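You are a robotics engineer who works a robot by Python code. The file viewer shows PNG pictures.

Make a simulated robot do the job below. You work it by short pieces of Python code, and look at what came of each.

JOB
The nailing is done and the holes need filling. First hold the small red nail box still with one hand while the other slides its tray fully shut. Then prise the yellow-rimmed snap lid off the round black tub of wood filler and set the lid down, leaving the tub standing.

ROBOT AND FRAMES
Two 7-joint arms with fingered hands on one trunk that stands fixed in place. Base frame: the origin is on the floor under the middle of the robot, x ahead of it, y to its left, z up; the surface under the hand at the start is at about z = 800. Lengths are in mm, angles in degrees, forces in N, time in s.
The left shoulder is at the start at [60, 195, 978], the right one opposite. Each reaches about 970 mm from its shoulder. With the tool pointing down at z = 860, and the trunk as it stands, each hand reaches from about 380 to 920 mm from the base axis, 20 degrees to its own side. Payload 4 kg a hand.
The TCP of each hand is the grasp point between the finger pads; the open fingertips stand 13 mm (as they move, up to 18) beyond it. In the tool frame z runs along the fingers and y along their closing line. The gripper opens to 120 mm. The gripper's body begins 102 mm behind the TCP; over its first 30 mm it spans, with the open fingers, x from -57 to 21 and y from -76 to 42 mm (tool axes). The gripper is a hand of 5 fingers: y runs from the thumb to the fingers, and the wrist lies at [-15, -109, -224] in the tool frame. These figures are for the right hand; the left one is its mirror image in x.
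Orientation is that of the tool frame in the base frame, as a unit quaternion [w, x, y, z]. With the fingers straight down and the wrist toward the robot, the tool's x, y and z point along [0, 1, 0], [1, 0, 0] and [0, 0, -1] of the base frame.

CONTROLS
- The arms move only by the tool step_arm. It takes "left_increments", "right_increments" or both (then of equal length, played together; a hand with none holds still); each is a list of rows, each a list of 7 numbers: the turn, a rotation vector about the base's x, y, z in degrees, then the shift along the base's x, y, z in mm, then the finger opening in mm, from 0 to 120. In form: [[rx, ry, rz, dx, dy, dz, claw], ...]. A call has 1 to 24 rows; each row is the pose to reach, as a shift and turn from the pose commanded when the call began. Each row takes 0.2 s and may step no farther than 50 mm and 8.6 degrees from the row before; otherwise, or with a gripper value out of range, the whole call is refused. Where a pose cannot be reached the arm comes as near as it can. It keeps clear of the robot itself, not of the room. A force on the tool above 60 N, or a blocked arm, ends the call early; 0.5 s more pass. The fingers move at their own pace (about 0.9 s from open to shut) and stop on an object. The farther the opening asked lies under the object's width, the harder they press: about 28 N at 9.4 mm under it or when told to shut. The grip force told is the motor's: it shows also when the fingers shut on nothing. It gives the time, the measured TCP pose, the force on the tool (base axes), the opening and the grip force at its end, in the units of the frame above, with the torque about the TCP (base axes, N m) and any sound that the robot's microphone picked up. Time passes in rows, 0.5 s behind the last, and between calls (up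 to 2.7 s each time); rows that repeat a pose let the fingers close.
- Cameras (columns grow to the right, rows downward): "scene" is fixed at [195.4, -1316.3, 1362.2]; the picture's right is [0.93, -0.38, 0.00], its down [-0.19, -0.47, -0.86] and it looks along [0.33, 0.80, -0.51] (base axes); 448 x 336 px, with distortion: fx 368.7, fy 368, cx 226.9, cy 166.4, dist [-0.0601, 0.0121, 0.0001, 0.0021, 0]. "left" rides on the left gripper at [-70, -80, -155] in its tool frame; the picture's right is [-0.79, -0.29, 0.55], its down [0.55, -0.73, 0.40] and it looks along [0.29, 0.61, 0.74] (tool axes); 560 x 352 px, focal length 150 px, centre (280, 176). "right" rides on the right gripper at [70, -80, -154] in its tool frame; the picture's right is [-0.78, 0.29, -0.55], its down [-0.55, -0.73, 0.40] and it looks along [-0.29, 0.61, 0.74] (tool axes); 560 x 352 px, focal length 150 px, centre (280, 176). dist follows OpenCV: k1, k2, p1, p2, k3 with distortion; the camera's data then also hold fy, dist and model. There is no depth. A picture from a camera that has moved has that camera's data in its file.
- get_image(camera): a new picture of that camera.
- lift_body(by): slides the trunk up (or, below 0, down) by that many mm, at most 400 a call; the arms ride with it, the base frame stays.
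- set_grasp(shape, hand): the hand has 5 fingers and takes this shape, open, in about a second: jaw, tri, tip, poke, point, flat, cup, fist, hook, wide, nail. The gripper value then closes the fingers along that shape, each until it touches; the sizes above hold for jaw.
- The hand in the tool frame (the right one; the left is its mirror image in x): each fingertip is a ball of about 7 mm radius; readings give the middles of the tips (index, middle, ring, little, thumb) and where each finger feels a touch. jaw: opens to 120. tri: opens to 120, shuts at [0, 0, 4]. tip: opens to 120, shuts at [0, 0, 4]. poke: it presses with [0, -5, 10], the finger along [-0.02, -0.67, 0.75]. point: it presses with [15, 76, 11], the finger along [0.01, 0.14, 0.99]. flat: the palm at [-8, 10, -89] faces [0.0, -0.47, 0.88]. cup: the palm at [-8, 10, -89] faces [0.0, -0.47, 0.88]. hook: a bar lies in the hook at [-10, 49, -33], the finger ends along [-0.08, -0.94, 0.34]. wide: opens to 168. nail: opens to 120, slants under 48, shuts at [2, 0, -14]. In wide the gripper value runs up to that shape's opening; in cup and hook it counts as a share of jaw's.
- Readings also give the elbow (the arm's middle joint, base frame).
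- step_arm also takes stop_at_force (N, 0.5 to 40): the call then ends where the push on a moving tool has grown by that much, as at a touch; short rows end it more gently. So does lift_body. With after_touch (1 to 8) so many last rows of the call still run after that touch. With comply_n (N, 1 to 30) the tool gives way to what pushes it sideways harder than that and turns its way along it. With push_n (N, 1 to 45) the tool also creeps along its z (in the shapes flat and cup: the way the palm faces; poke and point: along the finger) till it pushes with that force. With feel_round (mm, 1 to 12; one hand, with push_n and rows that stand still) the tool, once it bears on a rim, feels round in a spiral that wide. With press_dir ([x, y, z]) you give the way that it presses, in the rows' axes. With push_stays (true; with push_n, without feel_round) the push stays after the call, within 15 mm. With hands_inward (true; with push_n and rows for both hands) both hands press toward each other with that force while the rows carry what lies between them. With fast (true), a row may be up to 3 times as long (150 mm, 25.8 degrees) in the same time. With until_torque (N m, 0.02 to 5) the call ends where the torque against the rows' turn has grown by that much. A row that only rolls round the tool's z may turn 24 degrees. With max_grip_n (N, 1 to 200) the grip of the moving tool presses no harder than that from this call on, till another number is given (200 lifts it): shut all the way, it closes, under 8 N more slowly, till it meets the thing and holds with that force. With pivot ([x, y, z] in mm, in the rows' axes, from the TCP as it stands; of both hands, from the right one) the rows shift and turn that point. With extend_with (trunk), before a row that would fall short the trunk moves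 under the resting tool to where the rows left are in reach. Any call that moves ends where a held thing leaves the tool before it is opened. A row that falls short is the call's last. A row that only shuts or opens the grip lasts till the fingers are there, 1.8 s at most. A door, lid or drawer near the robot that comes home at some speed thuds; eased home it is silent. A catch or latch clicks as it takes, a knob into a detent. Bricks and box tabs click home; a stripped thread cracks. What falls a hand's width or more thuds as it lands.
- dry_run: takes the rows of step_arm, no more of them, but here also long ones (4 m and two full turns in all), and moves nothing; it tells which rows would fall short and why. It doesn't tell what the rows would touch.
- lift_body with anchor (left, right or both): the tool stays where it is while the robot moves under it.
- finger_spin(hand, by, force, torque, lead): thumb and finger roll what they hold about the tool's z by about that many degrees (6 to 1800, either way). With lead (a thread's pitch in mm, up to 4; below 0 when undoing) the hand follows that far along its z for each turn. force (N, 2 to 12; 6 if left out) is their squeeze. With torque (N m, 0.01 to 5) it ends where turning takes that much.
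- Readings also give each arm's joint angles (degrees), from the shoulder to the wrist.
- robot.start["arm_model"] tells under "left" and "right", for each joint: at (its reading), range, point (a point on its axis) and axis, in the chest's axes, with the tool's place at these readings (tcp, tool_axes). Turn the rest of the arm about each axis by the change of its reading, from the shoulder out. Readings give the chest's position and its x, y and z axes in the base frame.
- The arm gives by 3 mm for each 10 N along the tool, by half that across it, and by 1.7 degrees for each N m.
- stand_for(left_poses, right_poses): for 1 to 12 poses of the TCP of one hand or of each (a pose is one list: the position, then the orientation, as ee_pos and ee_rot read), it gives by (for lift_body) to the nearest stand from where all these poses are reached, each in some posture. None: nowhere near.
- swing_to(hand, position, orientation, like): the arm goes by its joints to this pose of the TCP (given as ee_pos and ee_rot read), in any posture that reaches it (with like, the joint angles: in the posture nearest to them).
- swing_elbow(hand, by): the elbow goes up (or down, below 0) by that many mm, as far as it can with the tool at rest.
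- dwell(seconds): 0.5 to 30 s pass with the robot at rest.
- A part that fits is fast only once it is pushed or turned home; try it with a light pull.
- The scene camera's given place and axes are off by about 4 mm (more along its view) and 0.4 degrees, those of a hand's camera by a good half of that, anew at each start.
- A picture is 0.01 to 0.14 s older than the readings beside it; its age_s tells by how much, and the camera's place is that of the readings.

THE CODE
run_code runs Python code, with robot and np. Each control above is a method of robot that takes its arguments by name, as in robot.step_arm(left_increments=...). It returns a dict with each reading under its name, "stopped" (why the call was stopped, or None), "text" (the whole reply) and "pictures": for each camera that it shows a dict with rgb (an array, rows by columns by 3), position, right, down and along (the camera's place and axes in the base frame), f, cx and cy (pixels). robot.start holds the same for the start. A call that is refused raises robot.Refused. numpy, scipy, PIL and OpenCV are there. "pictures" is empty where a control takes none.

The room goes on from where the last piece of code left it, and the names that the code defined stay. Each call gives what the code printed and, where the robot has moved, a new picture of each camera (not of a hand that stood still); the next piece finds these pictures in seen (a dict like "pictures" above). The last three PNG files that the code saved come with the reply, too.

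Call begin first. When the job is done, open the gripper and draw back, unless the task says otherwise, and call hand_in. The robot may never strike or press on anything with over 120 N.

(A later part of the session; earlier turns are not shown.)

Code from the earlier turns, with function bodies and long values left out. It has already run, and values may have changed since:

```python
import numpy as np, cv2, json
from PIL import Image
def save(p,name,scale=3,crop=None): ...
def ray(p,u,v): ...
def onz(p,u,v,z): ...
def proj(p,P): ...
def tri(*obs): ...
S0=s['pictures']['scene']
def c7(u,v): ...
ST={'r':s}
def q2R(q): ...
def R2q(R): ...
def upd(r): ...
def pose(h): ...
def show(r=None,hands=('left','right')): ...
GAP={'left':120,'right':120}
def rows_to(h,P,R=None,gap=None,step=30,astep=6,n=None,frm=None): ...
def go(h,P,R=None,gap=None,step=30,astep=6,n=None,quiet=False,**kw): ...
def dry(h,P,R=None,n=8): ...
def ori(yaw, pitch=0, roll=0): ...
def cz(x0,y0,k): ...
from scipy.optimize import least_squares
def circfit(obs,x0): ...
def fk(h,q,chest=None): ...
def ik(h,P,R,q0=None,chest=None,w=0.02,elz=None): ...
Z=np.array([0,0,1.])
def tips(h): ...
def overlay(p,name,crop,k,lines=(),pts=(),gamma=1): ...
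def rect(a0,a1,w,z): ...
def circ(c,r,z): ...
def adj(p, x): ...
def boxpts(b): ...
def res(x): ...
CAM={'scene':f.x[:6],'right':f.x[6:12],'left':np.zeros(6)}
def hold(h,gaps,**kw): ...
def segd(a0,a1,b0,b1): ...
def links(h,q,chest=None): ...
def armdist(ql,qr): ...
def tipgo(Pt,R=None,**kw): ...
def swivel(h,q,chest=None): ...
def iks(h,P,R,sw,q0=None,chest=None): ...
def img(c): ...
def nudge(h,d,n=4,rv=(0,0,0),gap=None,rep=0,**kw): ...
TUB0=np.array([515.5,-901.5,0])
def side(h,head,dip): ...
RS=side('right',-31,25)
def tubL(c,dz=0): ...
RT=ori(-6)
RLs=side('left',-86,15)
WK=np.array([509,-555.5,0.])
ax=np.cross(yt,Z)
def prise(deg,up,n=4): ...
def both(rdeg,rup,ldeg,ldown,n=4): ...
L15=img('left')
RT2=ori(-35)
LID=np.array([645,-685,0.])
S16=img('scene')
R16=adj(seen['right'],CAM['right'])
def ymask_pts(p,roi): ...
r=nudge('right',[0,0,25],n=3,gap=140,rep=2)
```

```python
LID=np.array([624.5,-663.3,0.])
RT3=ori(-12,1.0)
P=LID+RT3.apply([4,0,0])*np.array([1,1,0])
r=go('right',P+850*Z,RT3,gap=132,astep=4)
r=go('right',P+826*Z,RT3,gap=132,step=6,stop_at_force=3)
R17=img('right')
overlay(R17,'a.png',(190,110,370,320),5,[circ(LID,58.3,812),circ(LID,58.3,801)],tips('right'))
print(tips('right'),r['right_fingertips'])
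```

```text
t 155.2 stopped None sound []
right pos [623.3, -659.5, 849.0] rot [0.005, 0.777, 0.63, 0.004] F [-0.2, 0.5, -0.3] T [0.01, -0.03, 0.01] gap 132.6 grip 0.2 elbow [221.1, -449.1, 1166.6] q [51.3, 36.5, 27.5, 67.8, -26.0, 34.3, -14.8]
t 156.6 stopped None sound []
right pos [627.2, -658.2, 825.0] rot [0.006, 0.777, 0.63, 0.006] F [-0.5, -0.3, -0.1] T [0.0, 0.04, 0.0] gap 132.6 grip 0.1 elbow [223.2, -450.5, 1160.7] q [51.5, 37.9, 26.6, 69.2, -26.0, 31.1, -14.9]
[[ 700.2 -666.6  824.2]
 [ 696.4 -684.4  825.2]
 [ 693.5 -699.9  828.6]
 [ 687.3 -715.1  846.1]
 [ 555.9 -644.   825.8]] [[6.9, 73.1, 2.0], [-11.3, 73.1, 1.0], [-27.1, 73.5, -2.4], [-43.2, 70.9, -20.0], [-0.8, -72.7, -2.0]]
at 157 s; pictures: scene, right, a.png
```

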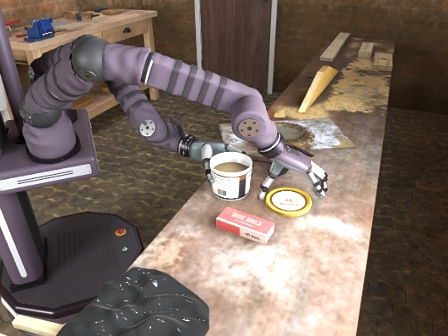

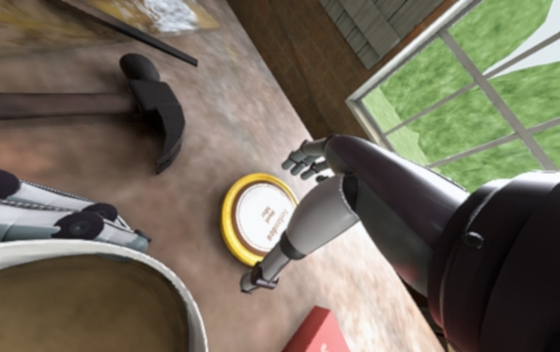

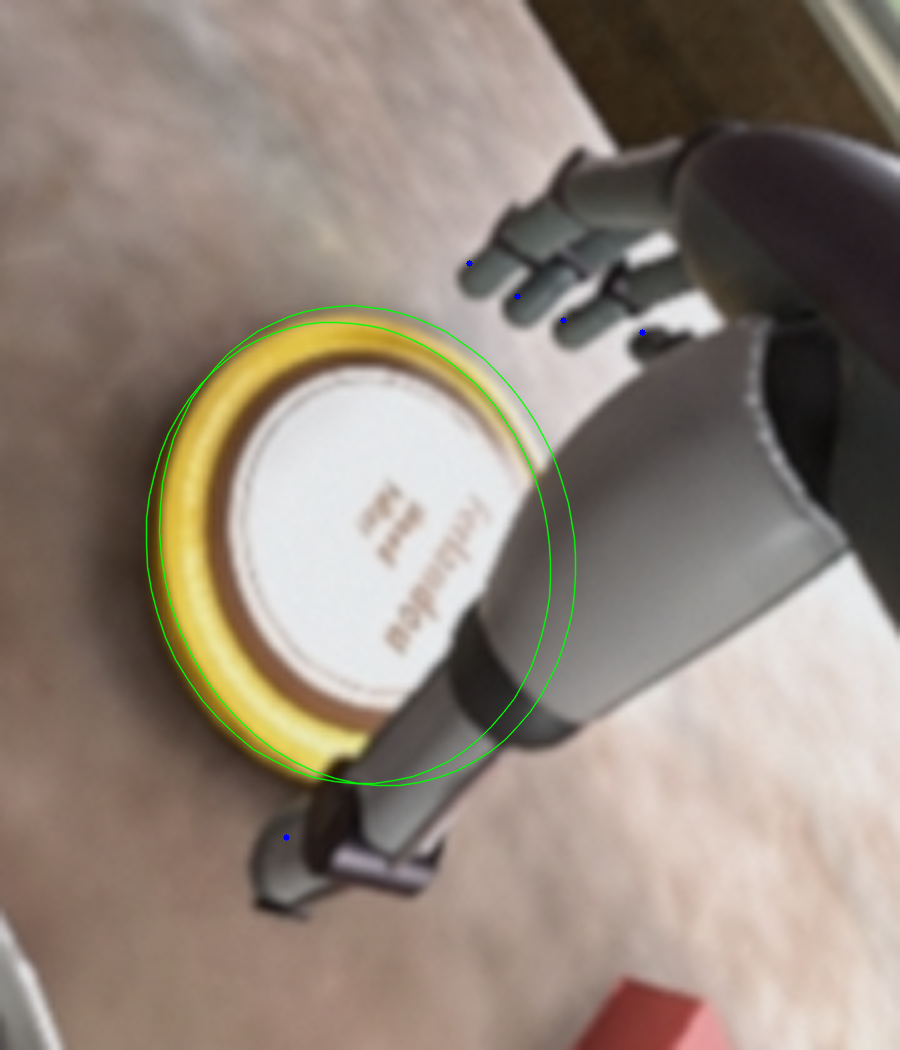

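```python
r=upd(robot.dwell(seconds=0.5)); show(r,('right',))
p,_=pose('right'); tgt=np.array([623,-664,0])+RT3.apply([4,-1,0])*np.array([1,1,0]); d=tgt-p; d[2]=0; print(d)
r=nudge('right',d,n=2,gap=126,rep=2)
r=nudge('right',[0,0,-17],n=16,stop_at_force=2.5)
print(tips('right'),r['right_fingertips'])
```

```text
t 157.1 stopped None sound []
right pos [627.2, -658.7, 825.5] rot [0.007, 0.777, 0.63, 0.005] F [-0.6, -0.6, -0.2] T [-0.01, 0.03, 0.01] gap 132.6 grip 0.0 elbow [223.2, -450.5, 1160.7] q [51.5, 37.9, 26.7, 69.0, -26.0, 31.2, -14.9]
    right_mean force [-0.1, -0.07, 0.28]
[-4.3 -1.2  0. ]
t 158.4 stopped None sound []
right pos [620.9, -660.9, 825.8] rot [0.007, 0.777, 0.63, 0.005] F [-0.6, -0.4, -0.2] T [-0.01, -0.01, -0.04] gap 123.8 grip 0.0 elbow [220.5, -451.5, 1160.3] q [52.0, 37.6, 26.8, 69.6, -25.7, 31.0, -15.3]
    right_mean force [0.22, 0.11, -0.16]
t 161.8 stopped None sound []
right pos [621.4, -660.4, 809.5] rot [0.009, 0.777, 0.629, 0.007] F [0.0, -1.1, 2.8] T [-0.05, -0.15, 0.0] gap 124.2 grip 0.0 elbow [221.3, -453.6, 1157.4] q [52.0, 38.4, 26.0, 70.5, -25.8, 28.8, -15.3]
    right_touch [None, [-9.6, 71.6, 11.2], None, None, None]
[[ 690.2 -669.5  806.8]
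 [ 687.7 -685.9  809. ]
 [ 685.7 -701.1  811.6]
 [ 682.4 -717.1  832. ]
 [ 553.1 -646.1  808.4]] [[5.4, 69.1, 4.3], [-11.1, 70.1, 2.1], [-26.4, 71.4, -0.5], [-42.8, 72.0, -20.8], [-0.2, -69.8, -0.5]]
at 162 s; pictures: scene, right
```

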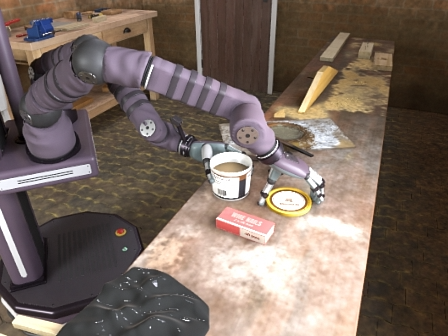

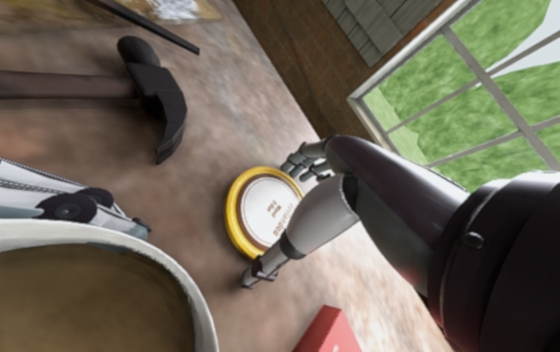

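```python
r=nudge('right',[0.8,0,2.3],n=2)
r=hold('right',[120,116,112,108,106,106],max_grip_n=10)
print(tips('right'),r['right_fingertips'])
```

```text
t 162.5 stopped None sound []
right pos [621.8, -660.1, 809.8] rot [0.009, 0.777, 0.63, 0.006] F [0.2, 1.5, 0.4] T [-0.06, 0.01, 0.02] gap 124.2 grip 0.1 elbow [225.3, -455.2, 1156.2] q [51.9, 38.5, 26.0, 70.3, -25.8, 29.1, -15.3]
t 164.4 stopped None sound []
right pos [623.1, -659.8, 810.7] rot [0.006, 0.777, 0.63, 0.005] F [-0.4, -0.7, 3.2] T [-0.02, 0.11, -0.01] gap 110.5 grip 10.0 elbow [225.3, -455.2, 1156.2] q [51.7, 38.6, 26.0, 69.9, -25.9, 29.7, -15.2]
    right_mean force [-0.15, -0.03, 1.78]
    right_touch [[6.4, 59.7, 4.1], [-11.2, 61.3, 4.8], [-26.6, 55.4, 2.2], None, [-0.4, -55.9, 1.1]]
[[ 687.8 -666.7  806.2]
 [ 684.7 -683.3  807.2]
 [ 675.1 -699.3  811.7]
 [ 671.1 -712.1  824.4]
 [ 562.6 -647.6  806.1]] [[6.6, 64.7, 5.5], [-10.3, 65.1, 4.5], [-27.9, 59.1, -0.1], [-41.2, 58.0, -12.8], [-0.6, -61.8, 3.6]]
at 164 s; pictures: scene, right
```

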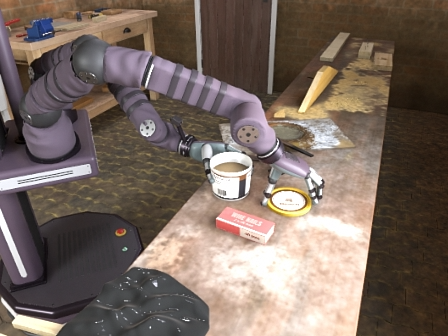

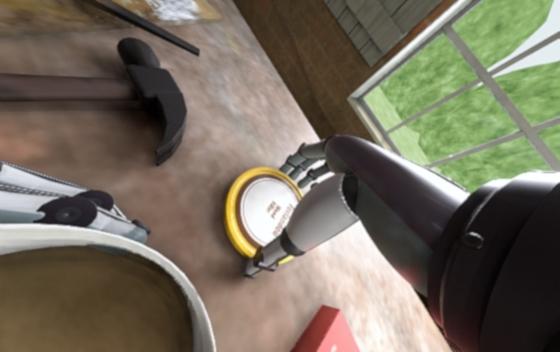

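```python
r=nudge('right',[0,0,14],n=3)
S18=img('scene')
if not r['stopped']:
    r=nudge('right',[14,-16,0],n=3)
if not r['stopped']:
    r=nudge('right',[0,0,-17],n=8,stop_at_force=2)
    print(r['right_ft_force'])
overlay(S18,'c.png',(240,160,340,230),9,[],[])
S19=img('scene');overlay(S19,'b.png',(240,160,340,230),9,[],[])
```

```text
t 165.4 stopped None sound []
right pos [624.1, -659.7, 824.6] rot [0.007, 0.777, 0.63, 0.006] F [-0.6, -0.5, 0.7] T [0.01, 0.05, -0.01] gap 110.5 grip 9.7 elbow [221.6, -452.1, 1159.4] q [51.7, 37.6, 26.4, 69.5, -25.6, 30.9, -15.3]
    right_touch [[5.7, 59.4, 4.4], [-10.6, 60.4, 3.6], [-25.8, 55.2, 2.7], None, [-0.2, -55.8, 2.0]]
t 166.4 stopped None sound []
right pos [635.5, -676.2, 825.1] rot [0.006, 0.777, 0.63, 0.006] F [0.4, -0.3, 0.6] T [0.03, -0.05, -0.03] gap 110.5 grip 9.8 elbow [234.8, -457.9, 1141.6] q [51.1, 41.8, 27.8, 61.7, -26.4, 35.0, -16.9]
    right_touch [[6.0, 59.7, 5.0], [-10.4, 60.1, 3.5], [-26.3, 54.2, 2.8], None, [0.0, -56.2, 2.4]]
t 168.5 stopped stopped in row 8 (right hand): the force on the tool changed by as much as was asked; the commanded pose now lies on the row's line, as far along as the tool got sound []
right pos [636.6, -677.7, 813.1] rot [0.006, 0.777, 0.63, 0.005] F [-0.4, -0.6, 2.3] T [0.01, 0.06, 0.05] gap 112.9 grip 10.1 elbow [238.2, -458.5, 1135.9] q [51.0, 42.9, 27.4, 61.4, -26.6, 34.2, -17.0]
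    right_touch [[6.2, 60.9, 5.1], [-10.4, 60.0, 5.2], [-25.5, 54.6, 2.8], None, [-0.2, -56.3, 2.4]]
[-0.4, -0.6, 2.3]
at 169 s; pictures: scene, right, c.png, b.png
```

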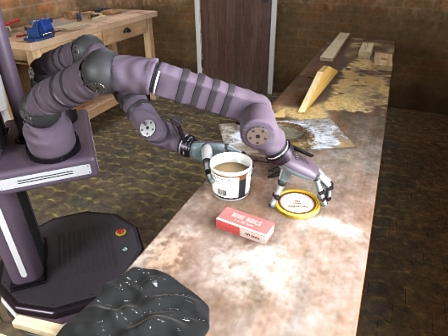

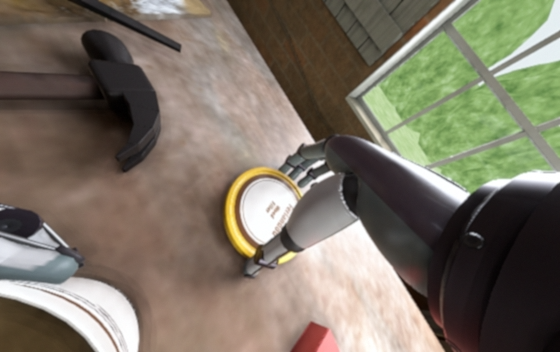

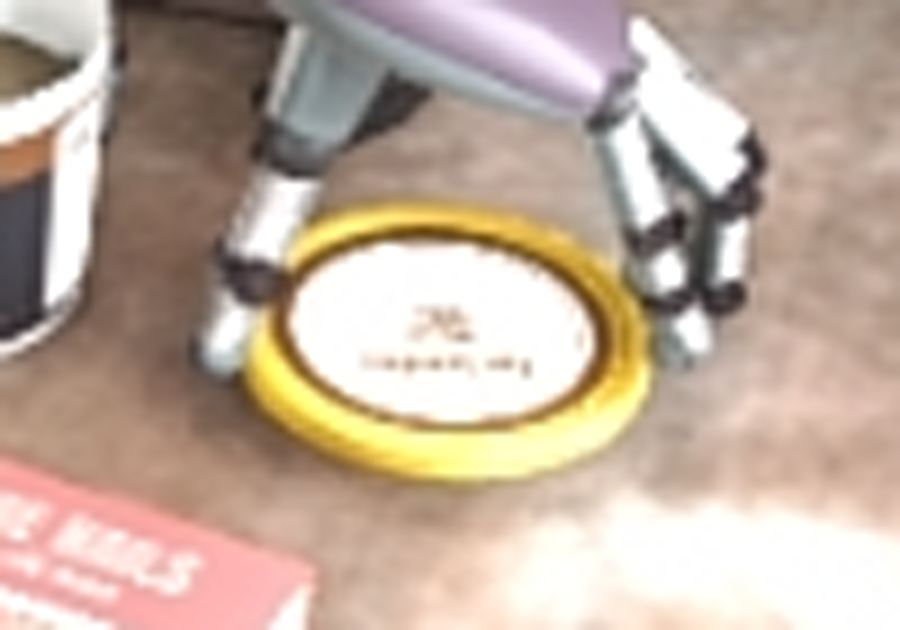

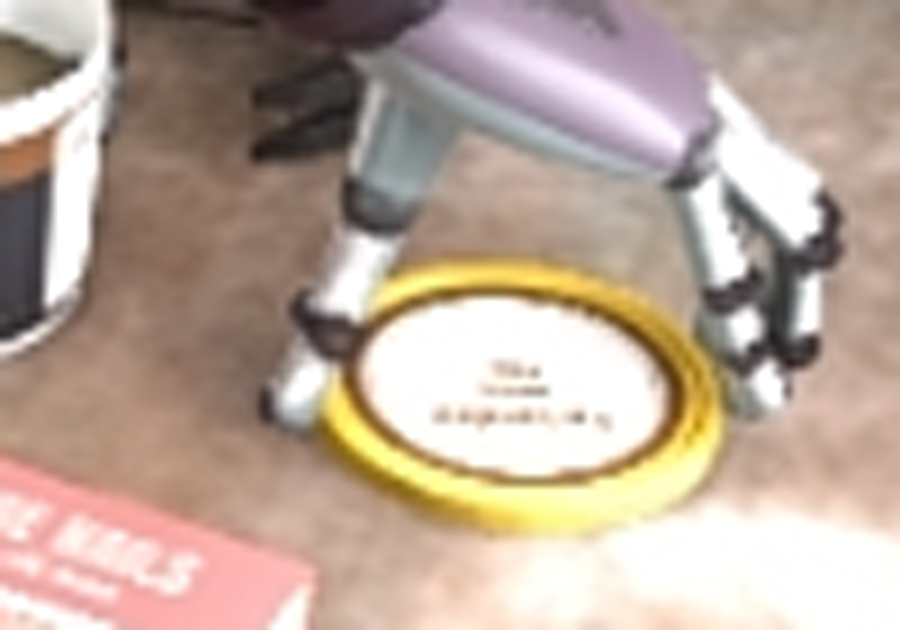

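```python
r=hold('right',[112,118,124,130,134,134])
r=nudge('right',[0,0,40],n=4)
r=go('right',[540,-700,1010],ori(-20),step=20,gap=140)
r=nudge('left',[0,0,1.0],n=2,rv=ax*1.0)
r=hold('left',[100,106,112,120,130,138,142,142])
r=nudge('left',-RLs.apply([0,0,55])+18*Z,n=8,stop_at_force=3)
if not r['stopped']: r=nudge('left',-RLs.apply([0,0,75])+70*Z,n=8)
```

```text
t 171.5 stopped None sound []
right pos [636.1, -677.6, 813.1] rot [0.007, 0.777, 0.63, 0.006] F [-1.0, 0.5, -0.4] T [-0.02, 0.0, 0.0] gap 134.1 grip 0.0 elbow [240.4, -459.4, 1135.1] q [51.2, 42.6, 27.4, 61.9, -26.4, 33.8, -17.1]
    right_mean force [-0.11, -0.12, 0.19]
t 172.9 stopped None sound []
right pos [636.8, -675.1, 851.3] rot [0.008, 0.776, 0.63, 0.005] F [0.6, -0.1, 0.3] T [0.0, 0.01, -0.03] gap 134.1 grip 0.0 elbow [233.6, -451.4, 1150.4] q [50.3, 40.1, 28.1, 60.2, -25.8, 37.9, -16.8]
t 175.4 stopped None sound []
right pos [540.0, -702.1, 1010.8] rot [0.0, 0.819, 0.574, 0.003] F [-0.4, -0.3, -0.1] T [0.03, -0.01, 0.01] gap 141.0 grip 0.1 elbow [173.4, -422.1, 1223.1] q [55.0, 23.2, 27.9, 60.9, -18.8, 51.4, -14.9]
t 176.0 stopped None sound []
left pos [504.8, -555.0, 852.4] rot [0.449, 0.542, 0.579, -0.412] F [-1.6, -1.4, 0.3] T [0.05, 0.26, -0.02] gap 105.3 grip 28.4 elbow [223.8, -92.7, 1102.7] q [-62.6, 81.1, -2.1, 61.5, 35.0, -29.6, 44.9]
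    left_touch [[-6.0, 54.4, 5.5], [10.8, 53.7, 5.5], [26.4, 52.2, 1.0], None, [-0.9, -48.2, -10.8]]
t 179.4 stopped None sound []
left pos [505.2, -556.3, 853.5] rot [0.451, 0.543, 0.578, -0.41] F [0.1, 0.7, 0.4] T [0.01, -0.01, -0.03] gap 141.8 grip 0.0 elbow [223.8, -92.7, 1102.7] q [-62.7, 81.1, -2.1, 61.5, 34.8, -29.9, 44.9]
    left_mean force [-0.36, -0.06, -0.02]
t 182.3 stopped None sound []
left pos [503.2, -501.3, 885.0] rot [0.451, 0.543, 0.578, -0.41] F [0.1, -0.8, 0.3] T [-0.03, -0.01, 0.0] gap 141.8 grip 0.1 elbow [231.0, -58.5, 1161.5] q [-60.5, 70.3, -0.3, 78.2, 27.8, -35.1, 50.0]
t 184.5 stopped None sound []
left pos [496.7, -430.0, 974.7] rot [0.451, 0.543, 0.578, -0.41] F [0.1, -1.1, 0.0] T [0.0, 0.01, -0.03] gap 141.8 grip 0.2 elbow [213.4, 11.4, 1241.3] q [-59.8, 52.5, -1.4, 94.5, 26.3, -33.1, 51.0]
at 184 s; pictures: scene, right, left
```

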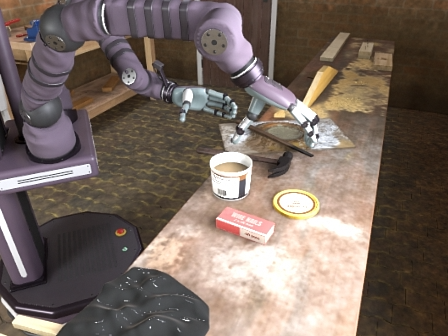

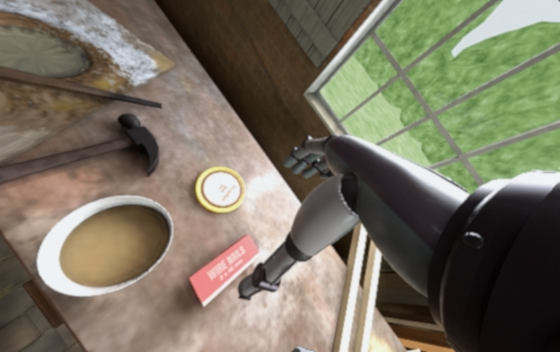

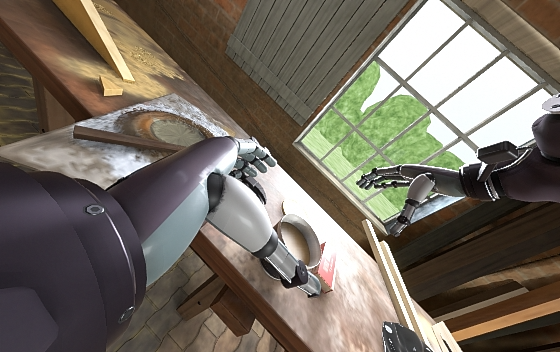

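```python
R20=img('right');S20=img('scene')
L=[circ(WK,55.5,891),circ(WK,49,800.5)]
overlay(R20,'a.png',(20,170,200,310),6,L)
overlay(S20,'c.png',(190,135,280,210),11,L)
r=go('left',[540,-150,1060],ori(-25,15),gap=120,step=25,astep=5)
print(dry('right',[451,-520,990],RS,n=20))
```

```text
t 188.2 stopped None sound []
left pos [541.0, -149.9, 1061.9] rot [0.109, 0.837, 0.532, 0.071] F [0.4, -0.2, 0.3] T [0.0, 0.03, -0.03] gap 113.5 grip 0.1 elbow [70.0, 65.8, 1309.5] q [-95.8, 37.5, -60.3, 101.4, 4.6, 20.8, 15.1]
every row is in reach
right fingertips at the last pose, as now bent (base frame): [[413.0, -586.0, 997.0], [407.0, -582.0, 981.0], [396.0, -577.0, 968.0], [376.0, -565.0, 961.0], [488.0, -452.0, 994.0]]
at 188 s; pictures: scene, left, a.png, c.png
```

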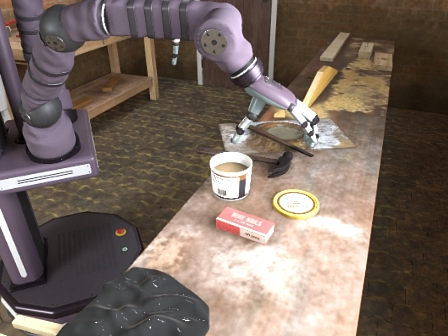

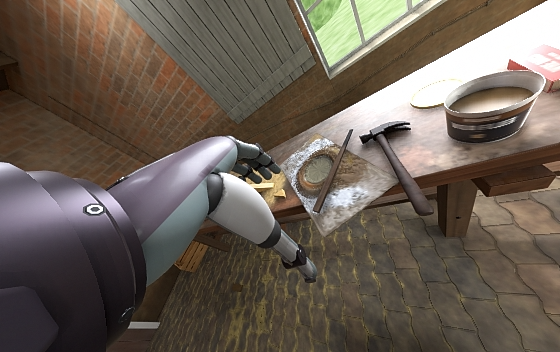

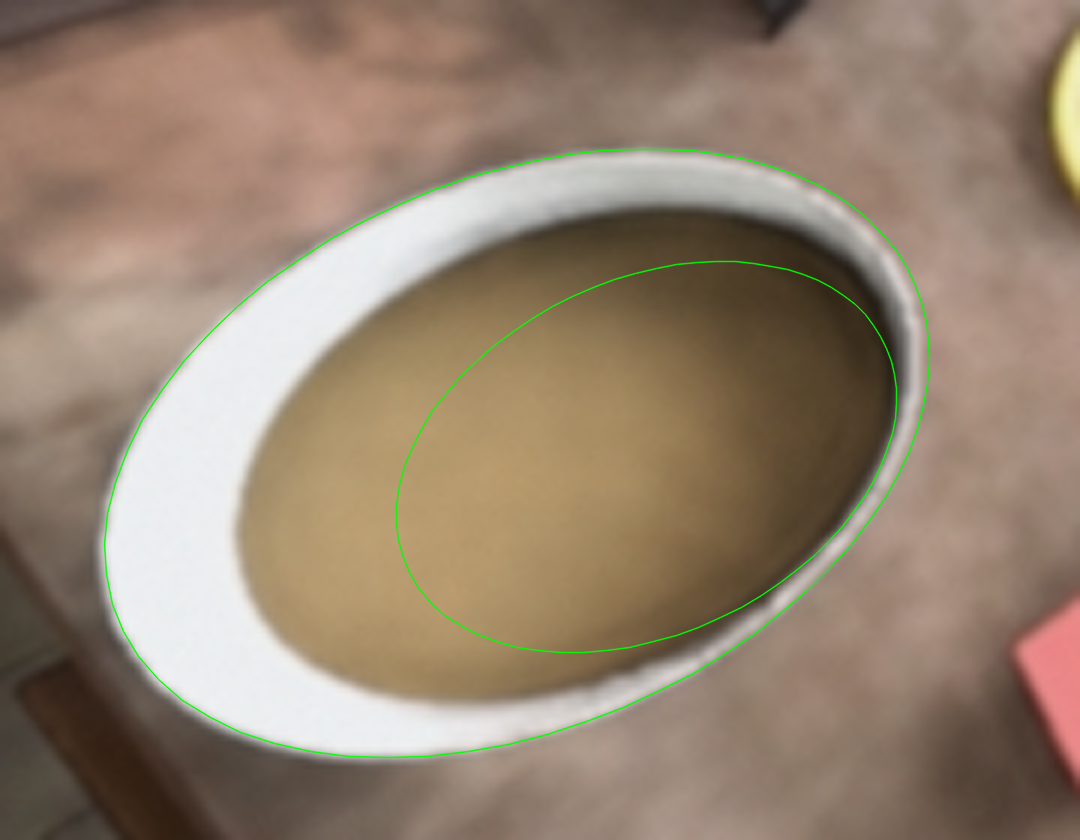

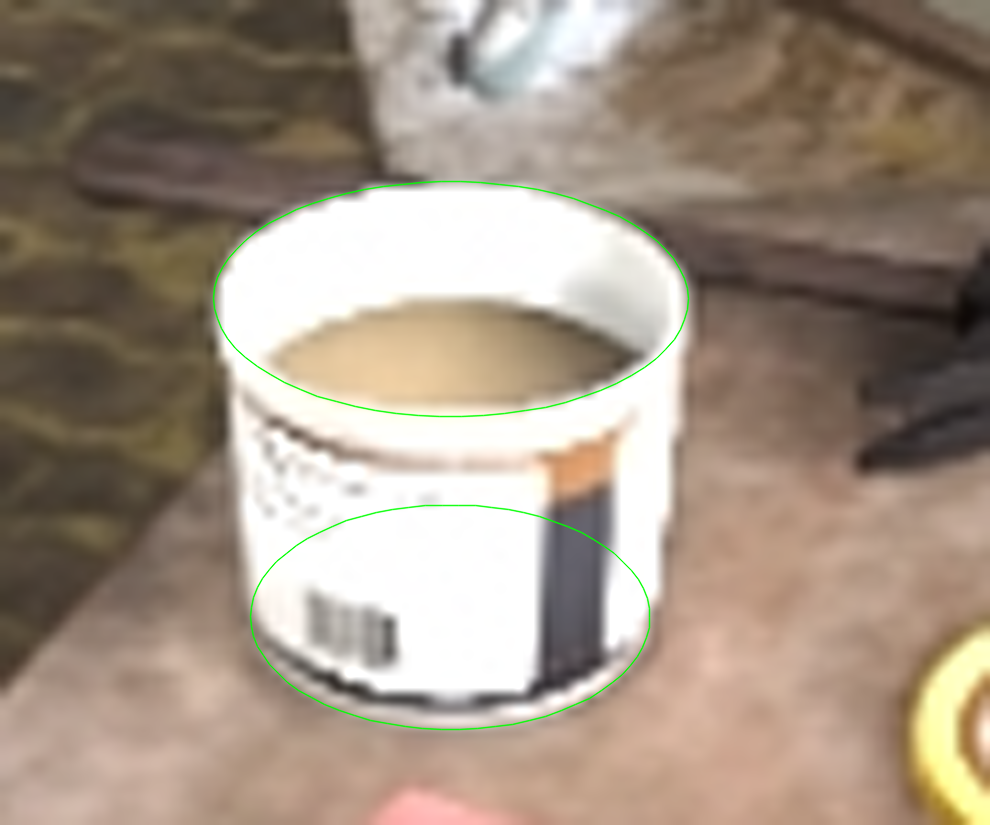

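```python
GP2=np.array([510.5,-552.7,852])
r=go('right',[451,-520,990],RS,gap=136,step=20,astep=5)
if not r['stopped']: r=go('right',GP2-RS.apply([0,0,62])+25*Z,RS,gap=136,step=10,stop_at_force=3)
print(tips('right'))
R21=img('right')
overlay(R21,'a.png',(170,80,400,310),5,[circ(WK,55.5,891),circ(WK,49,800.5),rect(0,125,26,827)],tips('right'))
```

```text
t 197.3 stopped None sound []
right pos [449.8, -520.5, 990.0] rot [0.142, 0.813, -0.228, 0.517] F [-0.4, -0.4, 0.9] T [-0.01, -0.02, 0.0] gap 135.2 grip 0.1 elbow [155.7, -120.9, 1312.6] q [-72.8, 37.0, -103.8, 130.3, 80.8, -29.5, 31.2]
t 201.4 stopped None sound []
right pos [464.0, -521.6, 905.2] rot [0.145, 0.811, -0.224, 0.52] F [0.6, 1.7, -0.2] T [0.05, -0.02, 0.0] gap 135.2 grip 0.1 elbow [240.5, -151.5, 1285.7] q [-47.8, 38.7, -75.1, 131.6, 66.4, -40.3, 56.7]
[[ 427.3 -587.2  911.4]
 [ 421.3 -584.2  895.3]
 [ 411.7 -578.9  881.8]
 [ 390.2 -567.2  875. ]
 [ 500.  -455.6  906.9]]
at 202 s; pictures: scene, right, a.png
```

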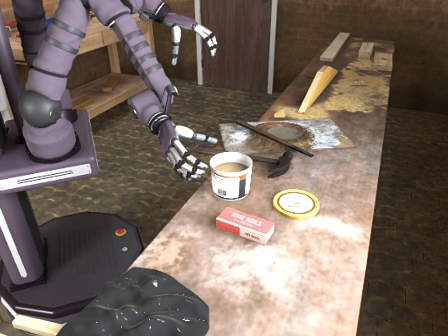

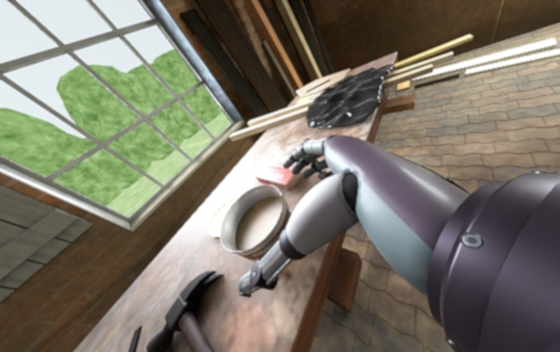

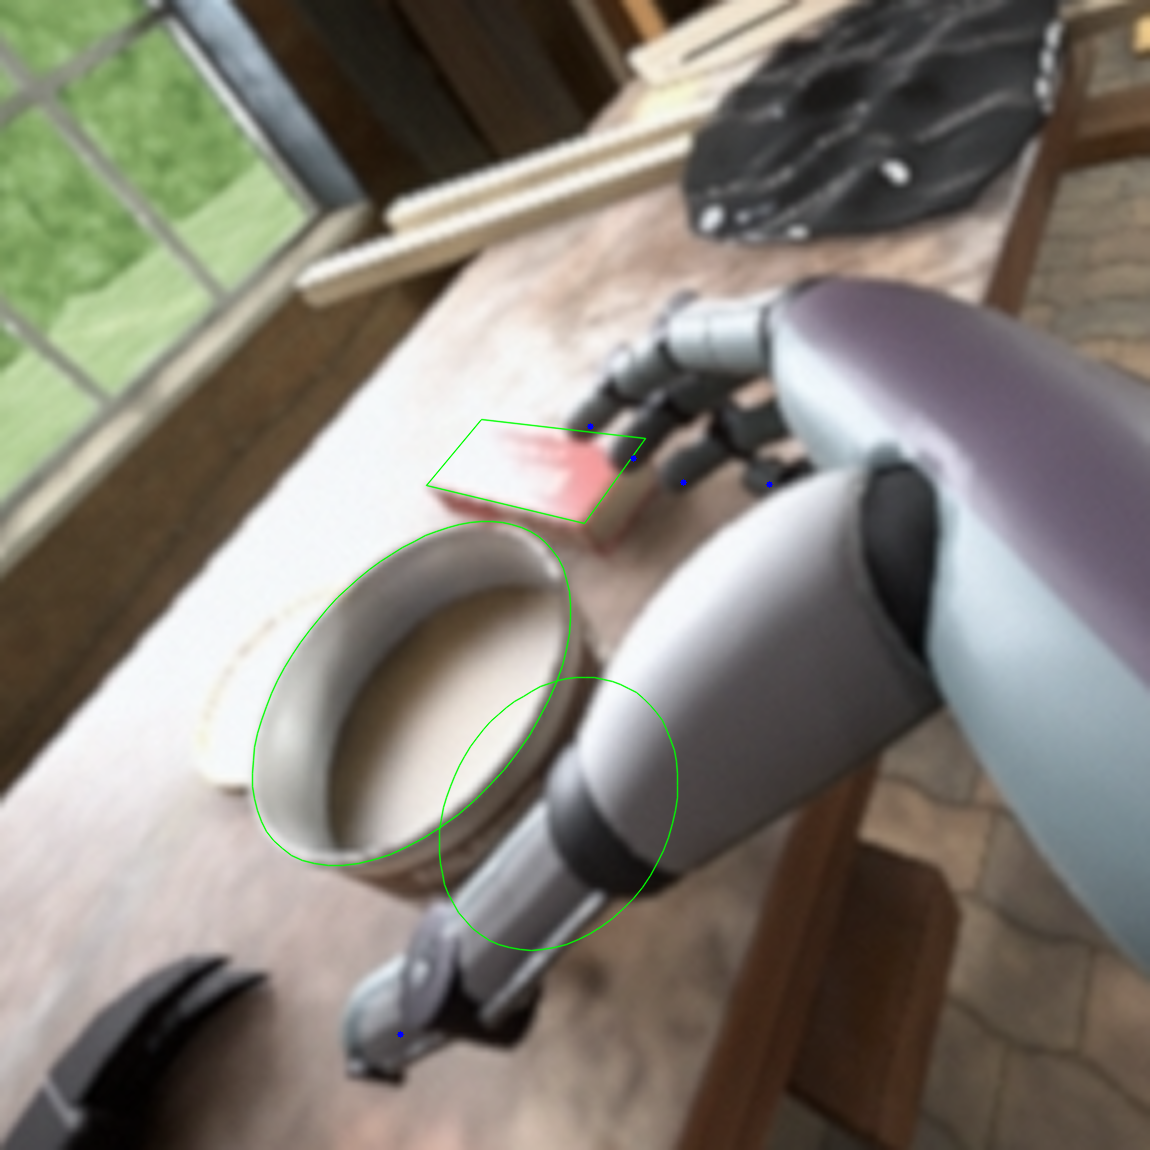

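```python
print(armdist(ST['r']['left_joint angles'],ST['r']['right_joint angles']))
r=go('left',[560,120,1080],ori(0,15),gap=120,step=25,astep=5)
print(armdist(ST['r']['left_joint angles'],ST['r']['right_joint angles']))
r=go('right',GP2-RS.apply([0,0,30])+3*Z,RS,gap=136,step=6,stop_at_force=3)
if not r['stopped']: r=go('right',GP2,RS,gap=136,step=5,stop_at_force=3)
if not r['stopped']: r=hold('right',[128,122,116,111,106,102,98,94,92,92,92],max_grip_n=30)
```

```text
{'fore-up': 138, 'fore-fore': 138, 'hand-up': 182, 'hand-fore': 180}
t 206.2 stopped None sound []
left pos [557.8, 119.3, 1080.9] rot [0.095, 0.7, 0.702, 0.092] F [-0.4, 0.1, 0.1] T [0.03, -0.01, -0.02] gap 113.5 grip 0.0 elbow [37.4, 113.5, 1324.7] q [-108.3, 33.1, -95.7, 115.3, 1.4, 21.4, 15.5]
{}
t 208.6 stopped None sound []
right pos [487.9, -537.5, 867.4] rot [0.144, 0.814, -0.224, 0.516] F [-0.5, 0.5, 0.1] T [0.0, 0.0, 0.01] gap 135.2 grip 0.1 elbow [290.3, -158.6, 1248.2] q [-36.1, 44.3, -65.9, 126.5, 64.1, -40.5, 62.7]
t 210.5 stopped None sound []
right pos [510.4, -552.7, 850.5] rot [0.141, 0.814, -0.228, 0.516] F [-0.2, 0.4, -0.3] T [0.04, -0.01, 0.03] gap 135.2 grip 0.1 elbow [308.9, -170.2, 1235.2] q [-30.6, 47.2, -62.9, 121.0, 64.3, -38.6, 63.0]
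t 215.6 stopped None sound []
right pos [509.5, -553.3, 851.1] rot [0.143, 0.814, -0.226, 0.515] F [0.0, -1.3, -0.3] T [-0.13, 0.12, -0.03] gap 106.1 grip 27.3 elbow [309.9, -169.2, 1230.6] q [-30.6, 47.4, -63.0, 121.0, 64.6, -38.7, 62.7]
    right_mean force [0.31, 0.25, -0.01]
    right_touch [[6.0, 58.0, 1.9], [-11.9, 55.9, 5.3], [-27.1, 54.5, 0.6], None, [3.8, -43.9, -19.4]]
at 216 s; pictures: scene, right, left
```

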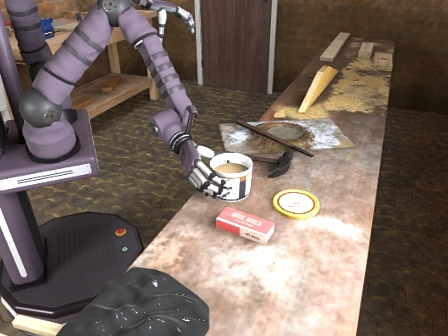

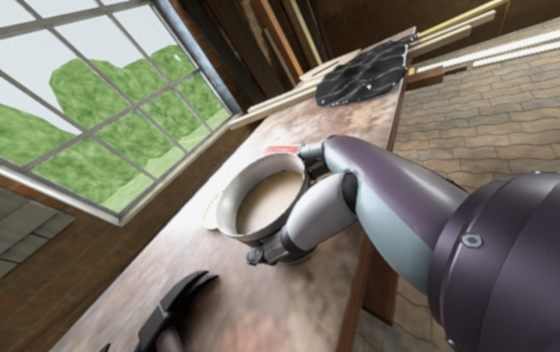

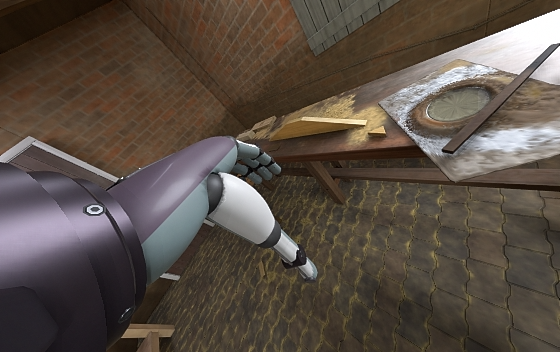

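```python
r=nudge('right',[0,0,8],n=4,rep=3)
A=img('right')
r=upd(robot.dwell(seconds=5)); show(r,('right',))
B=img('right')
im=np.concatenate([A['rgb'][135:280,200:340],B['rgb'][135:280,200:340]],1)
Image.fromarray(cv2.resize(im,None,fx=5,fy=5,interpolation=cv2.INTER_CUBIC)).save('a.png')
print(dry('right',[516,-899,905],RS,n=12))
```

```text
t 219.1 stopped None sound []
right pos [510.6, -553.9, 856.7] rot [0.141, 0.812, -0.228, 0.519] F [-0.3, -0.9, -11.5] T [0.03, -0.03, 0.02] gap 105.5 grip 28.2 elbow [304.1, -167.0, 1231.5] q [-31.4, 46.5, -63.7, 121.1, 64.7, -38.5, 62.2]
    right_mean force [-0.44, 0.0, -10.77]
    right_touch [[4.4, 55.9, 1.5], [-11.7, 56.0, 4.8], [-27.3, 53.6, 1.7], None, [0.9, -44.5, -19.9]]
t 224.2 stopped None sound []
right pos [510.7, -554.0, 856.5] rot [0.141, 0.812, -0.228, 0.519] F [-0.9, -0.4, -10.4] T [0.06, 0.0, -0.01] gap 105.4 grip 28.5 elbow [308.4, -169.9, 1232.0] q [-31.3, 46.5, -63.7, 121.1, 64.6, -38.5, 62.3]
    right_mean force [0.14, 0.03, -10.31]
    right_touch [[4.7, 56.2, 2.2], [-11.7, 55.4, 6.1], [-27.3, 53.7, 2.3], None, [1.6, -45.6, -20.4]]
every row is in reach
right fingertips at the last pose, as now bent (base frame): [[491.0, -954.0, 910.0], [484.0, -950.0, 895.0], [476.0, -942.0, 881.0], [456.0, -933.0, 875.0], [546.0, -855.0, 904.0]]
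at 225 s; pictures: scene, right, a.png
```

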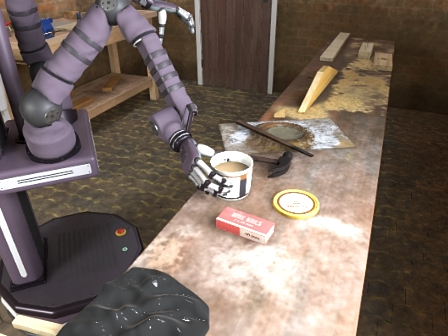

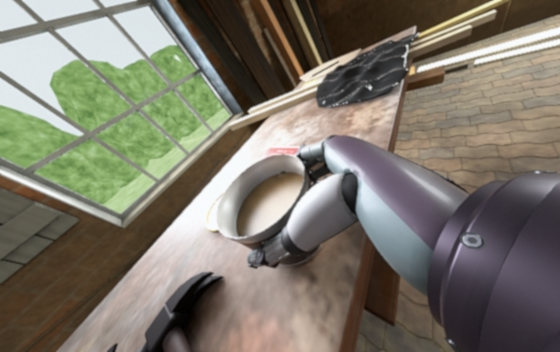

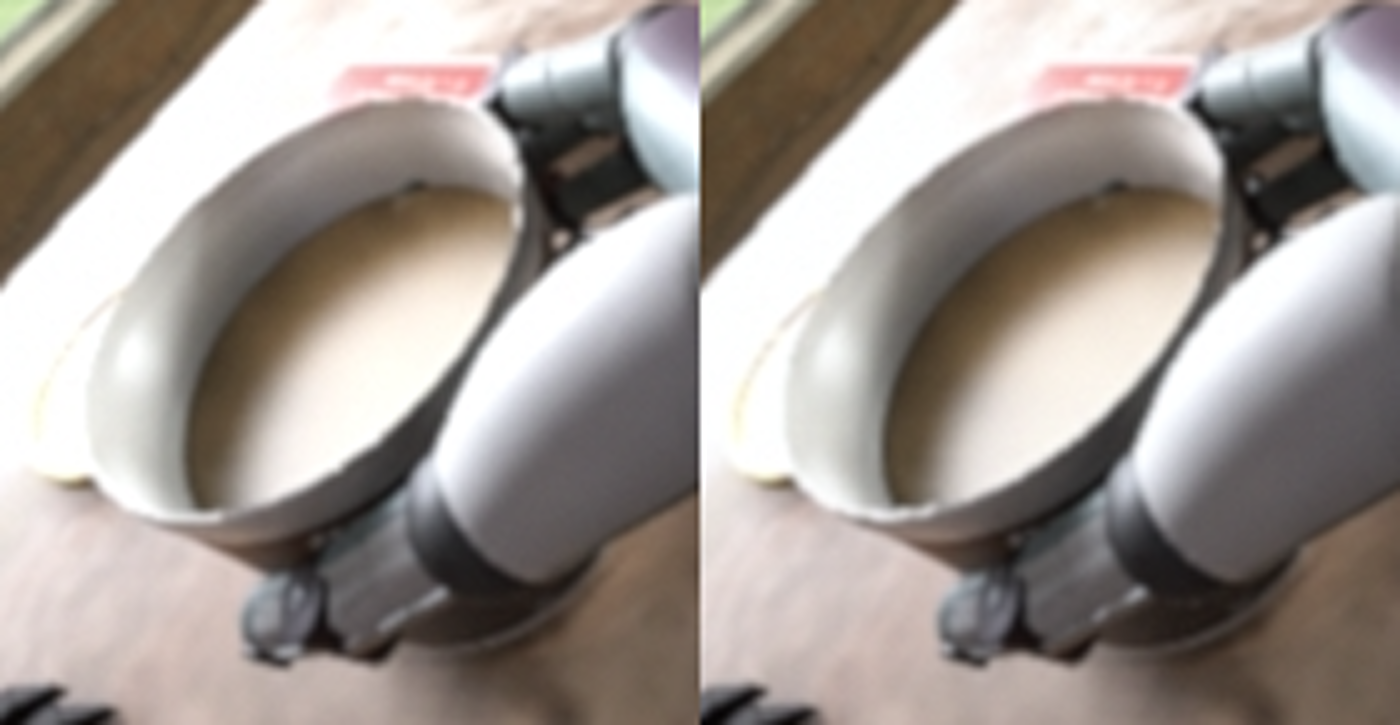

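```python
r=nudge('right',[0,0,47],n=8,rep=1)
if not r['stopped']:
    p,_=pose('right')
    d=np.array([516-p[0],-899-p[1],0])
    ss=0.5-0.5*np.cos(np.pi*np.arange(1,23)/22)
    rows=[[0,0,0,*map(float,d*k),GAP['right']] for k in ss]; rows+=[rows[-1]]*2
    r=upd(robot.step_arm(right_increments=rows)); show(r,('right',))
if not r['stopped']:
    p,_=pose('right'); r=nudge('right',[0,0,862-p[2]],n=8,rep=1)
if not r['stopped']:
    r=nudge('right',[0,0,-16],n=12,stop_at_force=8)
    r=upd(robot.dwell(seconds=0.6)); show(r,('right',))
```

```text
t 228.9 stopped None sound []
right pos [509.6, -554.3, 907.3] rot [0.141, 0.812, -0.228, 0.519] F [-0.2, 1.2, -10.1] T [0.04, 0.0, 0.03] gap 105.5 grip 27.9 elbow [263.2, -169.7, 1267.6] q [-39.8, 40.2, -72.2, 121.2, 69.7, -35.4, 50.5]
    right_touch [[5.0, 55.4, 2.8], [-12.1, 56.1, 4.5], [-28.1, 52.3, 0.7], None, [0.4, -44.4, -19.6]]
t 234.7 stopped None sound []
right pos [516.5, -898.7, 905.1] rot [0.141, 0.812, -0.228, 0.519] F [0.1, -1.0, -10.1] T [-0.01, 0.0, 0.01] gap 105.5 grip 28.1 elbow [316.9, -382.7, 1142.2] q [18.5, 49.3, -57.0, 69.7, 44.0, -8.5, 64.3]
    right_mean force [0.25, -0.22, -10.17]
    right_touch [[5.6, 55.3, 2.8], [-12.0, 56.2, 6.6], [-28.0, 51.7, 2.5], None, [0.7, -45.1, -20.0]]
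t 236.7 stopped None sound []
right pos [516.2, -897.7, 862.4] rot [0.14, 0.812, -0.227, 0.519] F [0.2, -0.1, -10.2] T [0.06, 0.01, 0.02] gap 105.5 grip 28.2 elbow [313.9, -393.1, 1121.0] q [22.5, 51.1, -50.8, 69.6, 41.9, -13.2, 64.8]
    right_touch [[4.9, 55.9, 1.6], [-11.9, 55.2, 5.5], [-28.2, 51.8, 1.5], None, [1.2, -45.3, -19.9]]
t 239.9 stopped stopped in row 12 (right hand): the force on the tool changed by as much as was asked; the commanded pose now lies on the row's line, as far along as the tool got sound []
right pos [515.5, -897.3, 851.7] rot [0.145, 0.814, -0.224, 0.517] F [0.1, -0.8, -5.9] T [-0.13, 0.08, 0.02] gap 105.8 grip 27.9 elbow [317.3, -399.0, 1116.9] q [23.4, 52.1, -49.8, 69.5, 41.5, -14.8, 64.7]
    right_touch [[6.5, 56.0, 1.8], [-10.5, 55.0, 5.9], [-26.4, 51.9, 1.7], None, [2.4, -45.8, -19.9]]
t 240.6 stopped None sound []
right pos [515.4, -897.4, 852.0] rot [0.143, 0.814, -0.225, 0.516] F [0.3, -0.1, -5.5] T [-0.16, 0.1, 0.02] gap 105.8 grip 27.9 elbow [313.2, -398.5, 1115.5] q [23.5, 52.0, -49.7, 69.4, 41.5, -14.4, 64.8]
    right_mean force [0.47, -0.53, -5.86]
    right_touch [[4.8, 55.3, 2.6], [-10.8, 54.7, 5.8], [-26.5, 52.2, 2.3], None, [2.4, -45.1, -20.1]]
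at 241 s; pictures: scene, right
```

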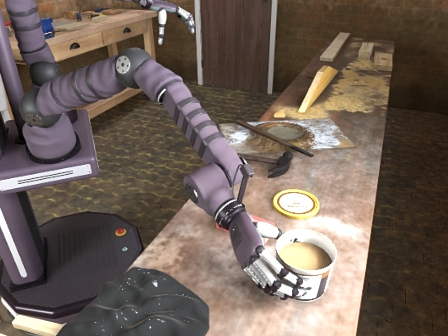

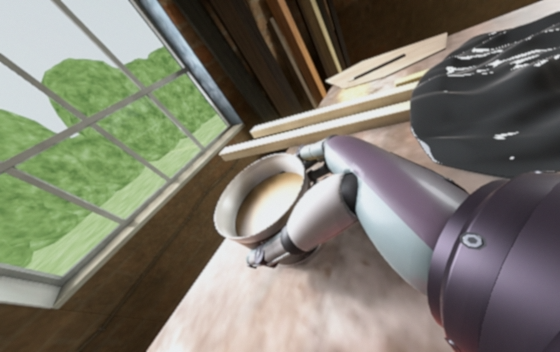

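```python
r=nudge('right',[0,0,-2],n=2,rep=2)
if r['right_mean force'][2]>-4.5:
    r=hold('right',[100,106,112,118,126,136,146,150,150])
    r=nudge('right',-RS.apply([0,0,105]),n=12,stop_at_force=3)
    if not r['stopped']: r=nudge('right',[0,20,130],n=7)
```

```text
t 243.5 stopped None sound []
right pos [515.3, -897.3, 851.7] rot [0.143, 0.814, -0.225, 0.516] F [1.7, 0.4, -4.6] T [-0.18, 0.13, 0.03] gap 105.8 grip 27.9 elbow [313.2, -398.5, 1115.5] q [23.6, 52.0, -49.5, 69.4, 41.4, -14.6, 64.8]
    right_mean force [0.93, 1.34, -3.89]
    right_touch [[6.1, 56.1, 1.8], [-10.7, 54.9, 6.3], [-27.4, 51.9, 2.6], None, [1.7, -44.7, -19.9]]
t 247.8 stopped None sound []
right pos [515.1, -897.0, 852.2] rot [0.145, 0.815, -0.224, 0.514] F [-0.6, 0.4, 0.0] T [0.0, 0.02, 0.01] gap 149.6 grip 0.1 elbow [316.7, -397.2, 1117.0] q [23.3, 52.1, -50.0, 69.3, 41.7, -14.2, 64.5]
    right_mean force [0.11, 0.1, -1.46]
t 253.4 stopped None sound []
right pos [435.1, -851.9, 892.0] rot [0.141, 0.813, -0.226, 0.518] F [0.3, 1.0, 0.9] T [0.02, 0.02, -0.04] gap 149.6 grip 0.0 elbow [248.5, -388.1, 1210.7] q [21.6, 32.0, -42.3, 94.1, 26.6, -26.0, 65.2]
t 255.4 stopped None sound []
right pos [434.6, -828.9, 1023.4] rot [0.142, 0.813, -0.227, 0.517] F [-0.6, 0.4, -0.8] T [-0.01, -0.01, 0.05] gap 149.6 grip 0.0 elbow [228.2, -317.6, 1264.6] q [-6.2, 25.9, -72.8, 92.0, 42.6, -8.7, 50.5]
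at 255 s; pictures: scene, right
```

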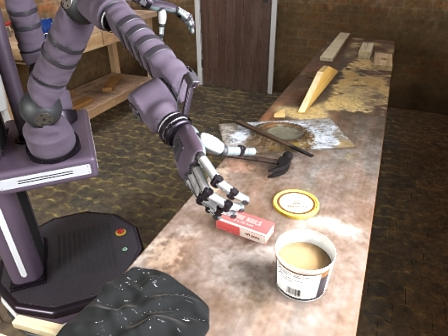

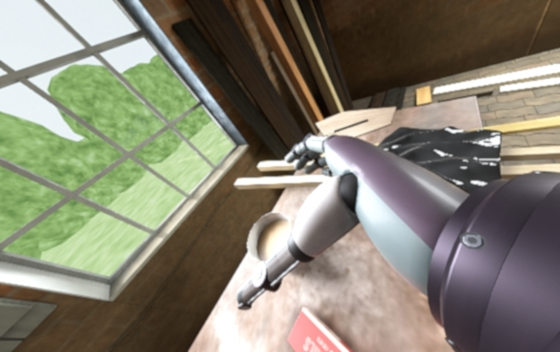

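```python
r=go('right',[350,-700,1050],ori(-55),gap=140,step=20,astep=5)
SF=img('scene');RF=img('right')
im=np.concatenate([S0['rgb'][110:320,170:370],SF['rgb'][110:320,170:370]],1)
Image.fromarray(cv2.resize(im,None,fx=4,fy=4,interpolation=cv2.INTER_CUBIC)).save('a.png')
overlay(RF,'b.png',(110,80,310,260),6,[circ(TUB0,55.5,891),circ(TUB0,49,800.5),rect(0,125,26,827)])
```

```text
t 262.2 stopped None sound []
right pos [350.7, -700.0, 1050.3] rot [-0.002, 0.955, 0.298, 0.0] F [0.3, 0.5, -0.2] T [-0.04, -0.01, 0.0] gap 140.2 grip 0.0 elbow [132.8, -290.2, 1312.9] q [-47.6, 12.9, -105.4, 88.3, 2.7, 41.3, -1.9]
at 262 s; pictures: scene, right, a.png, b.png
```

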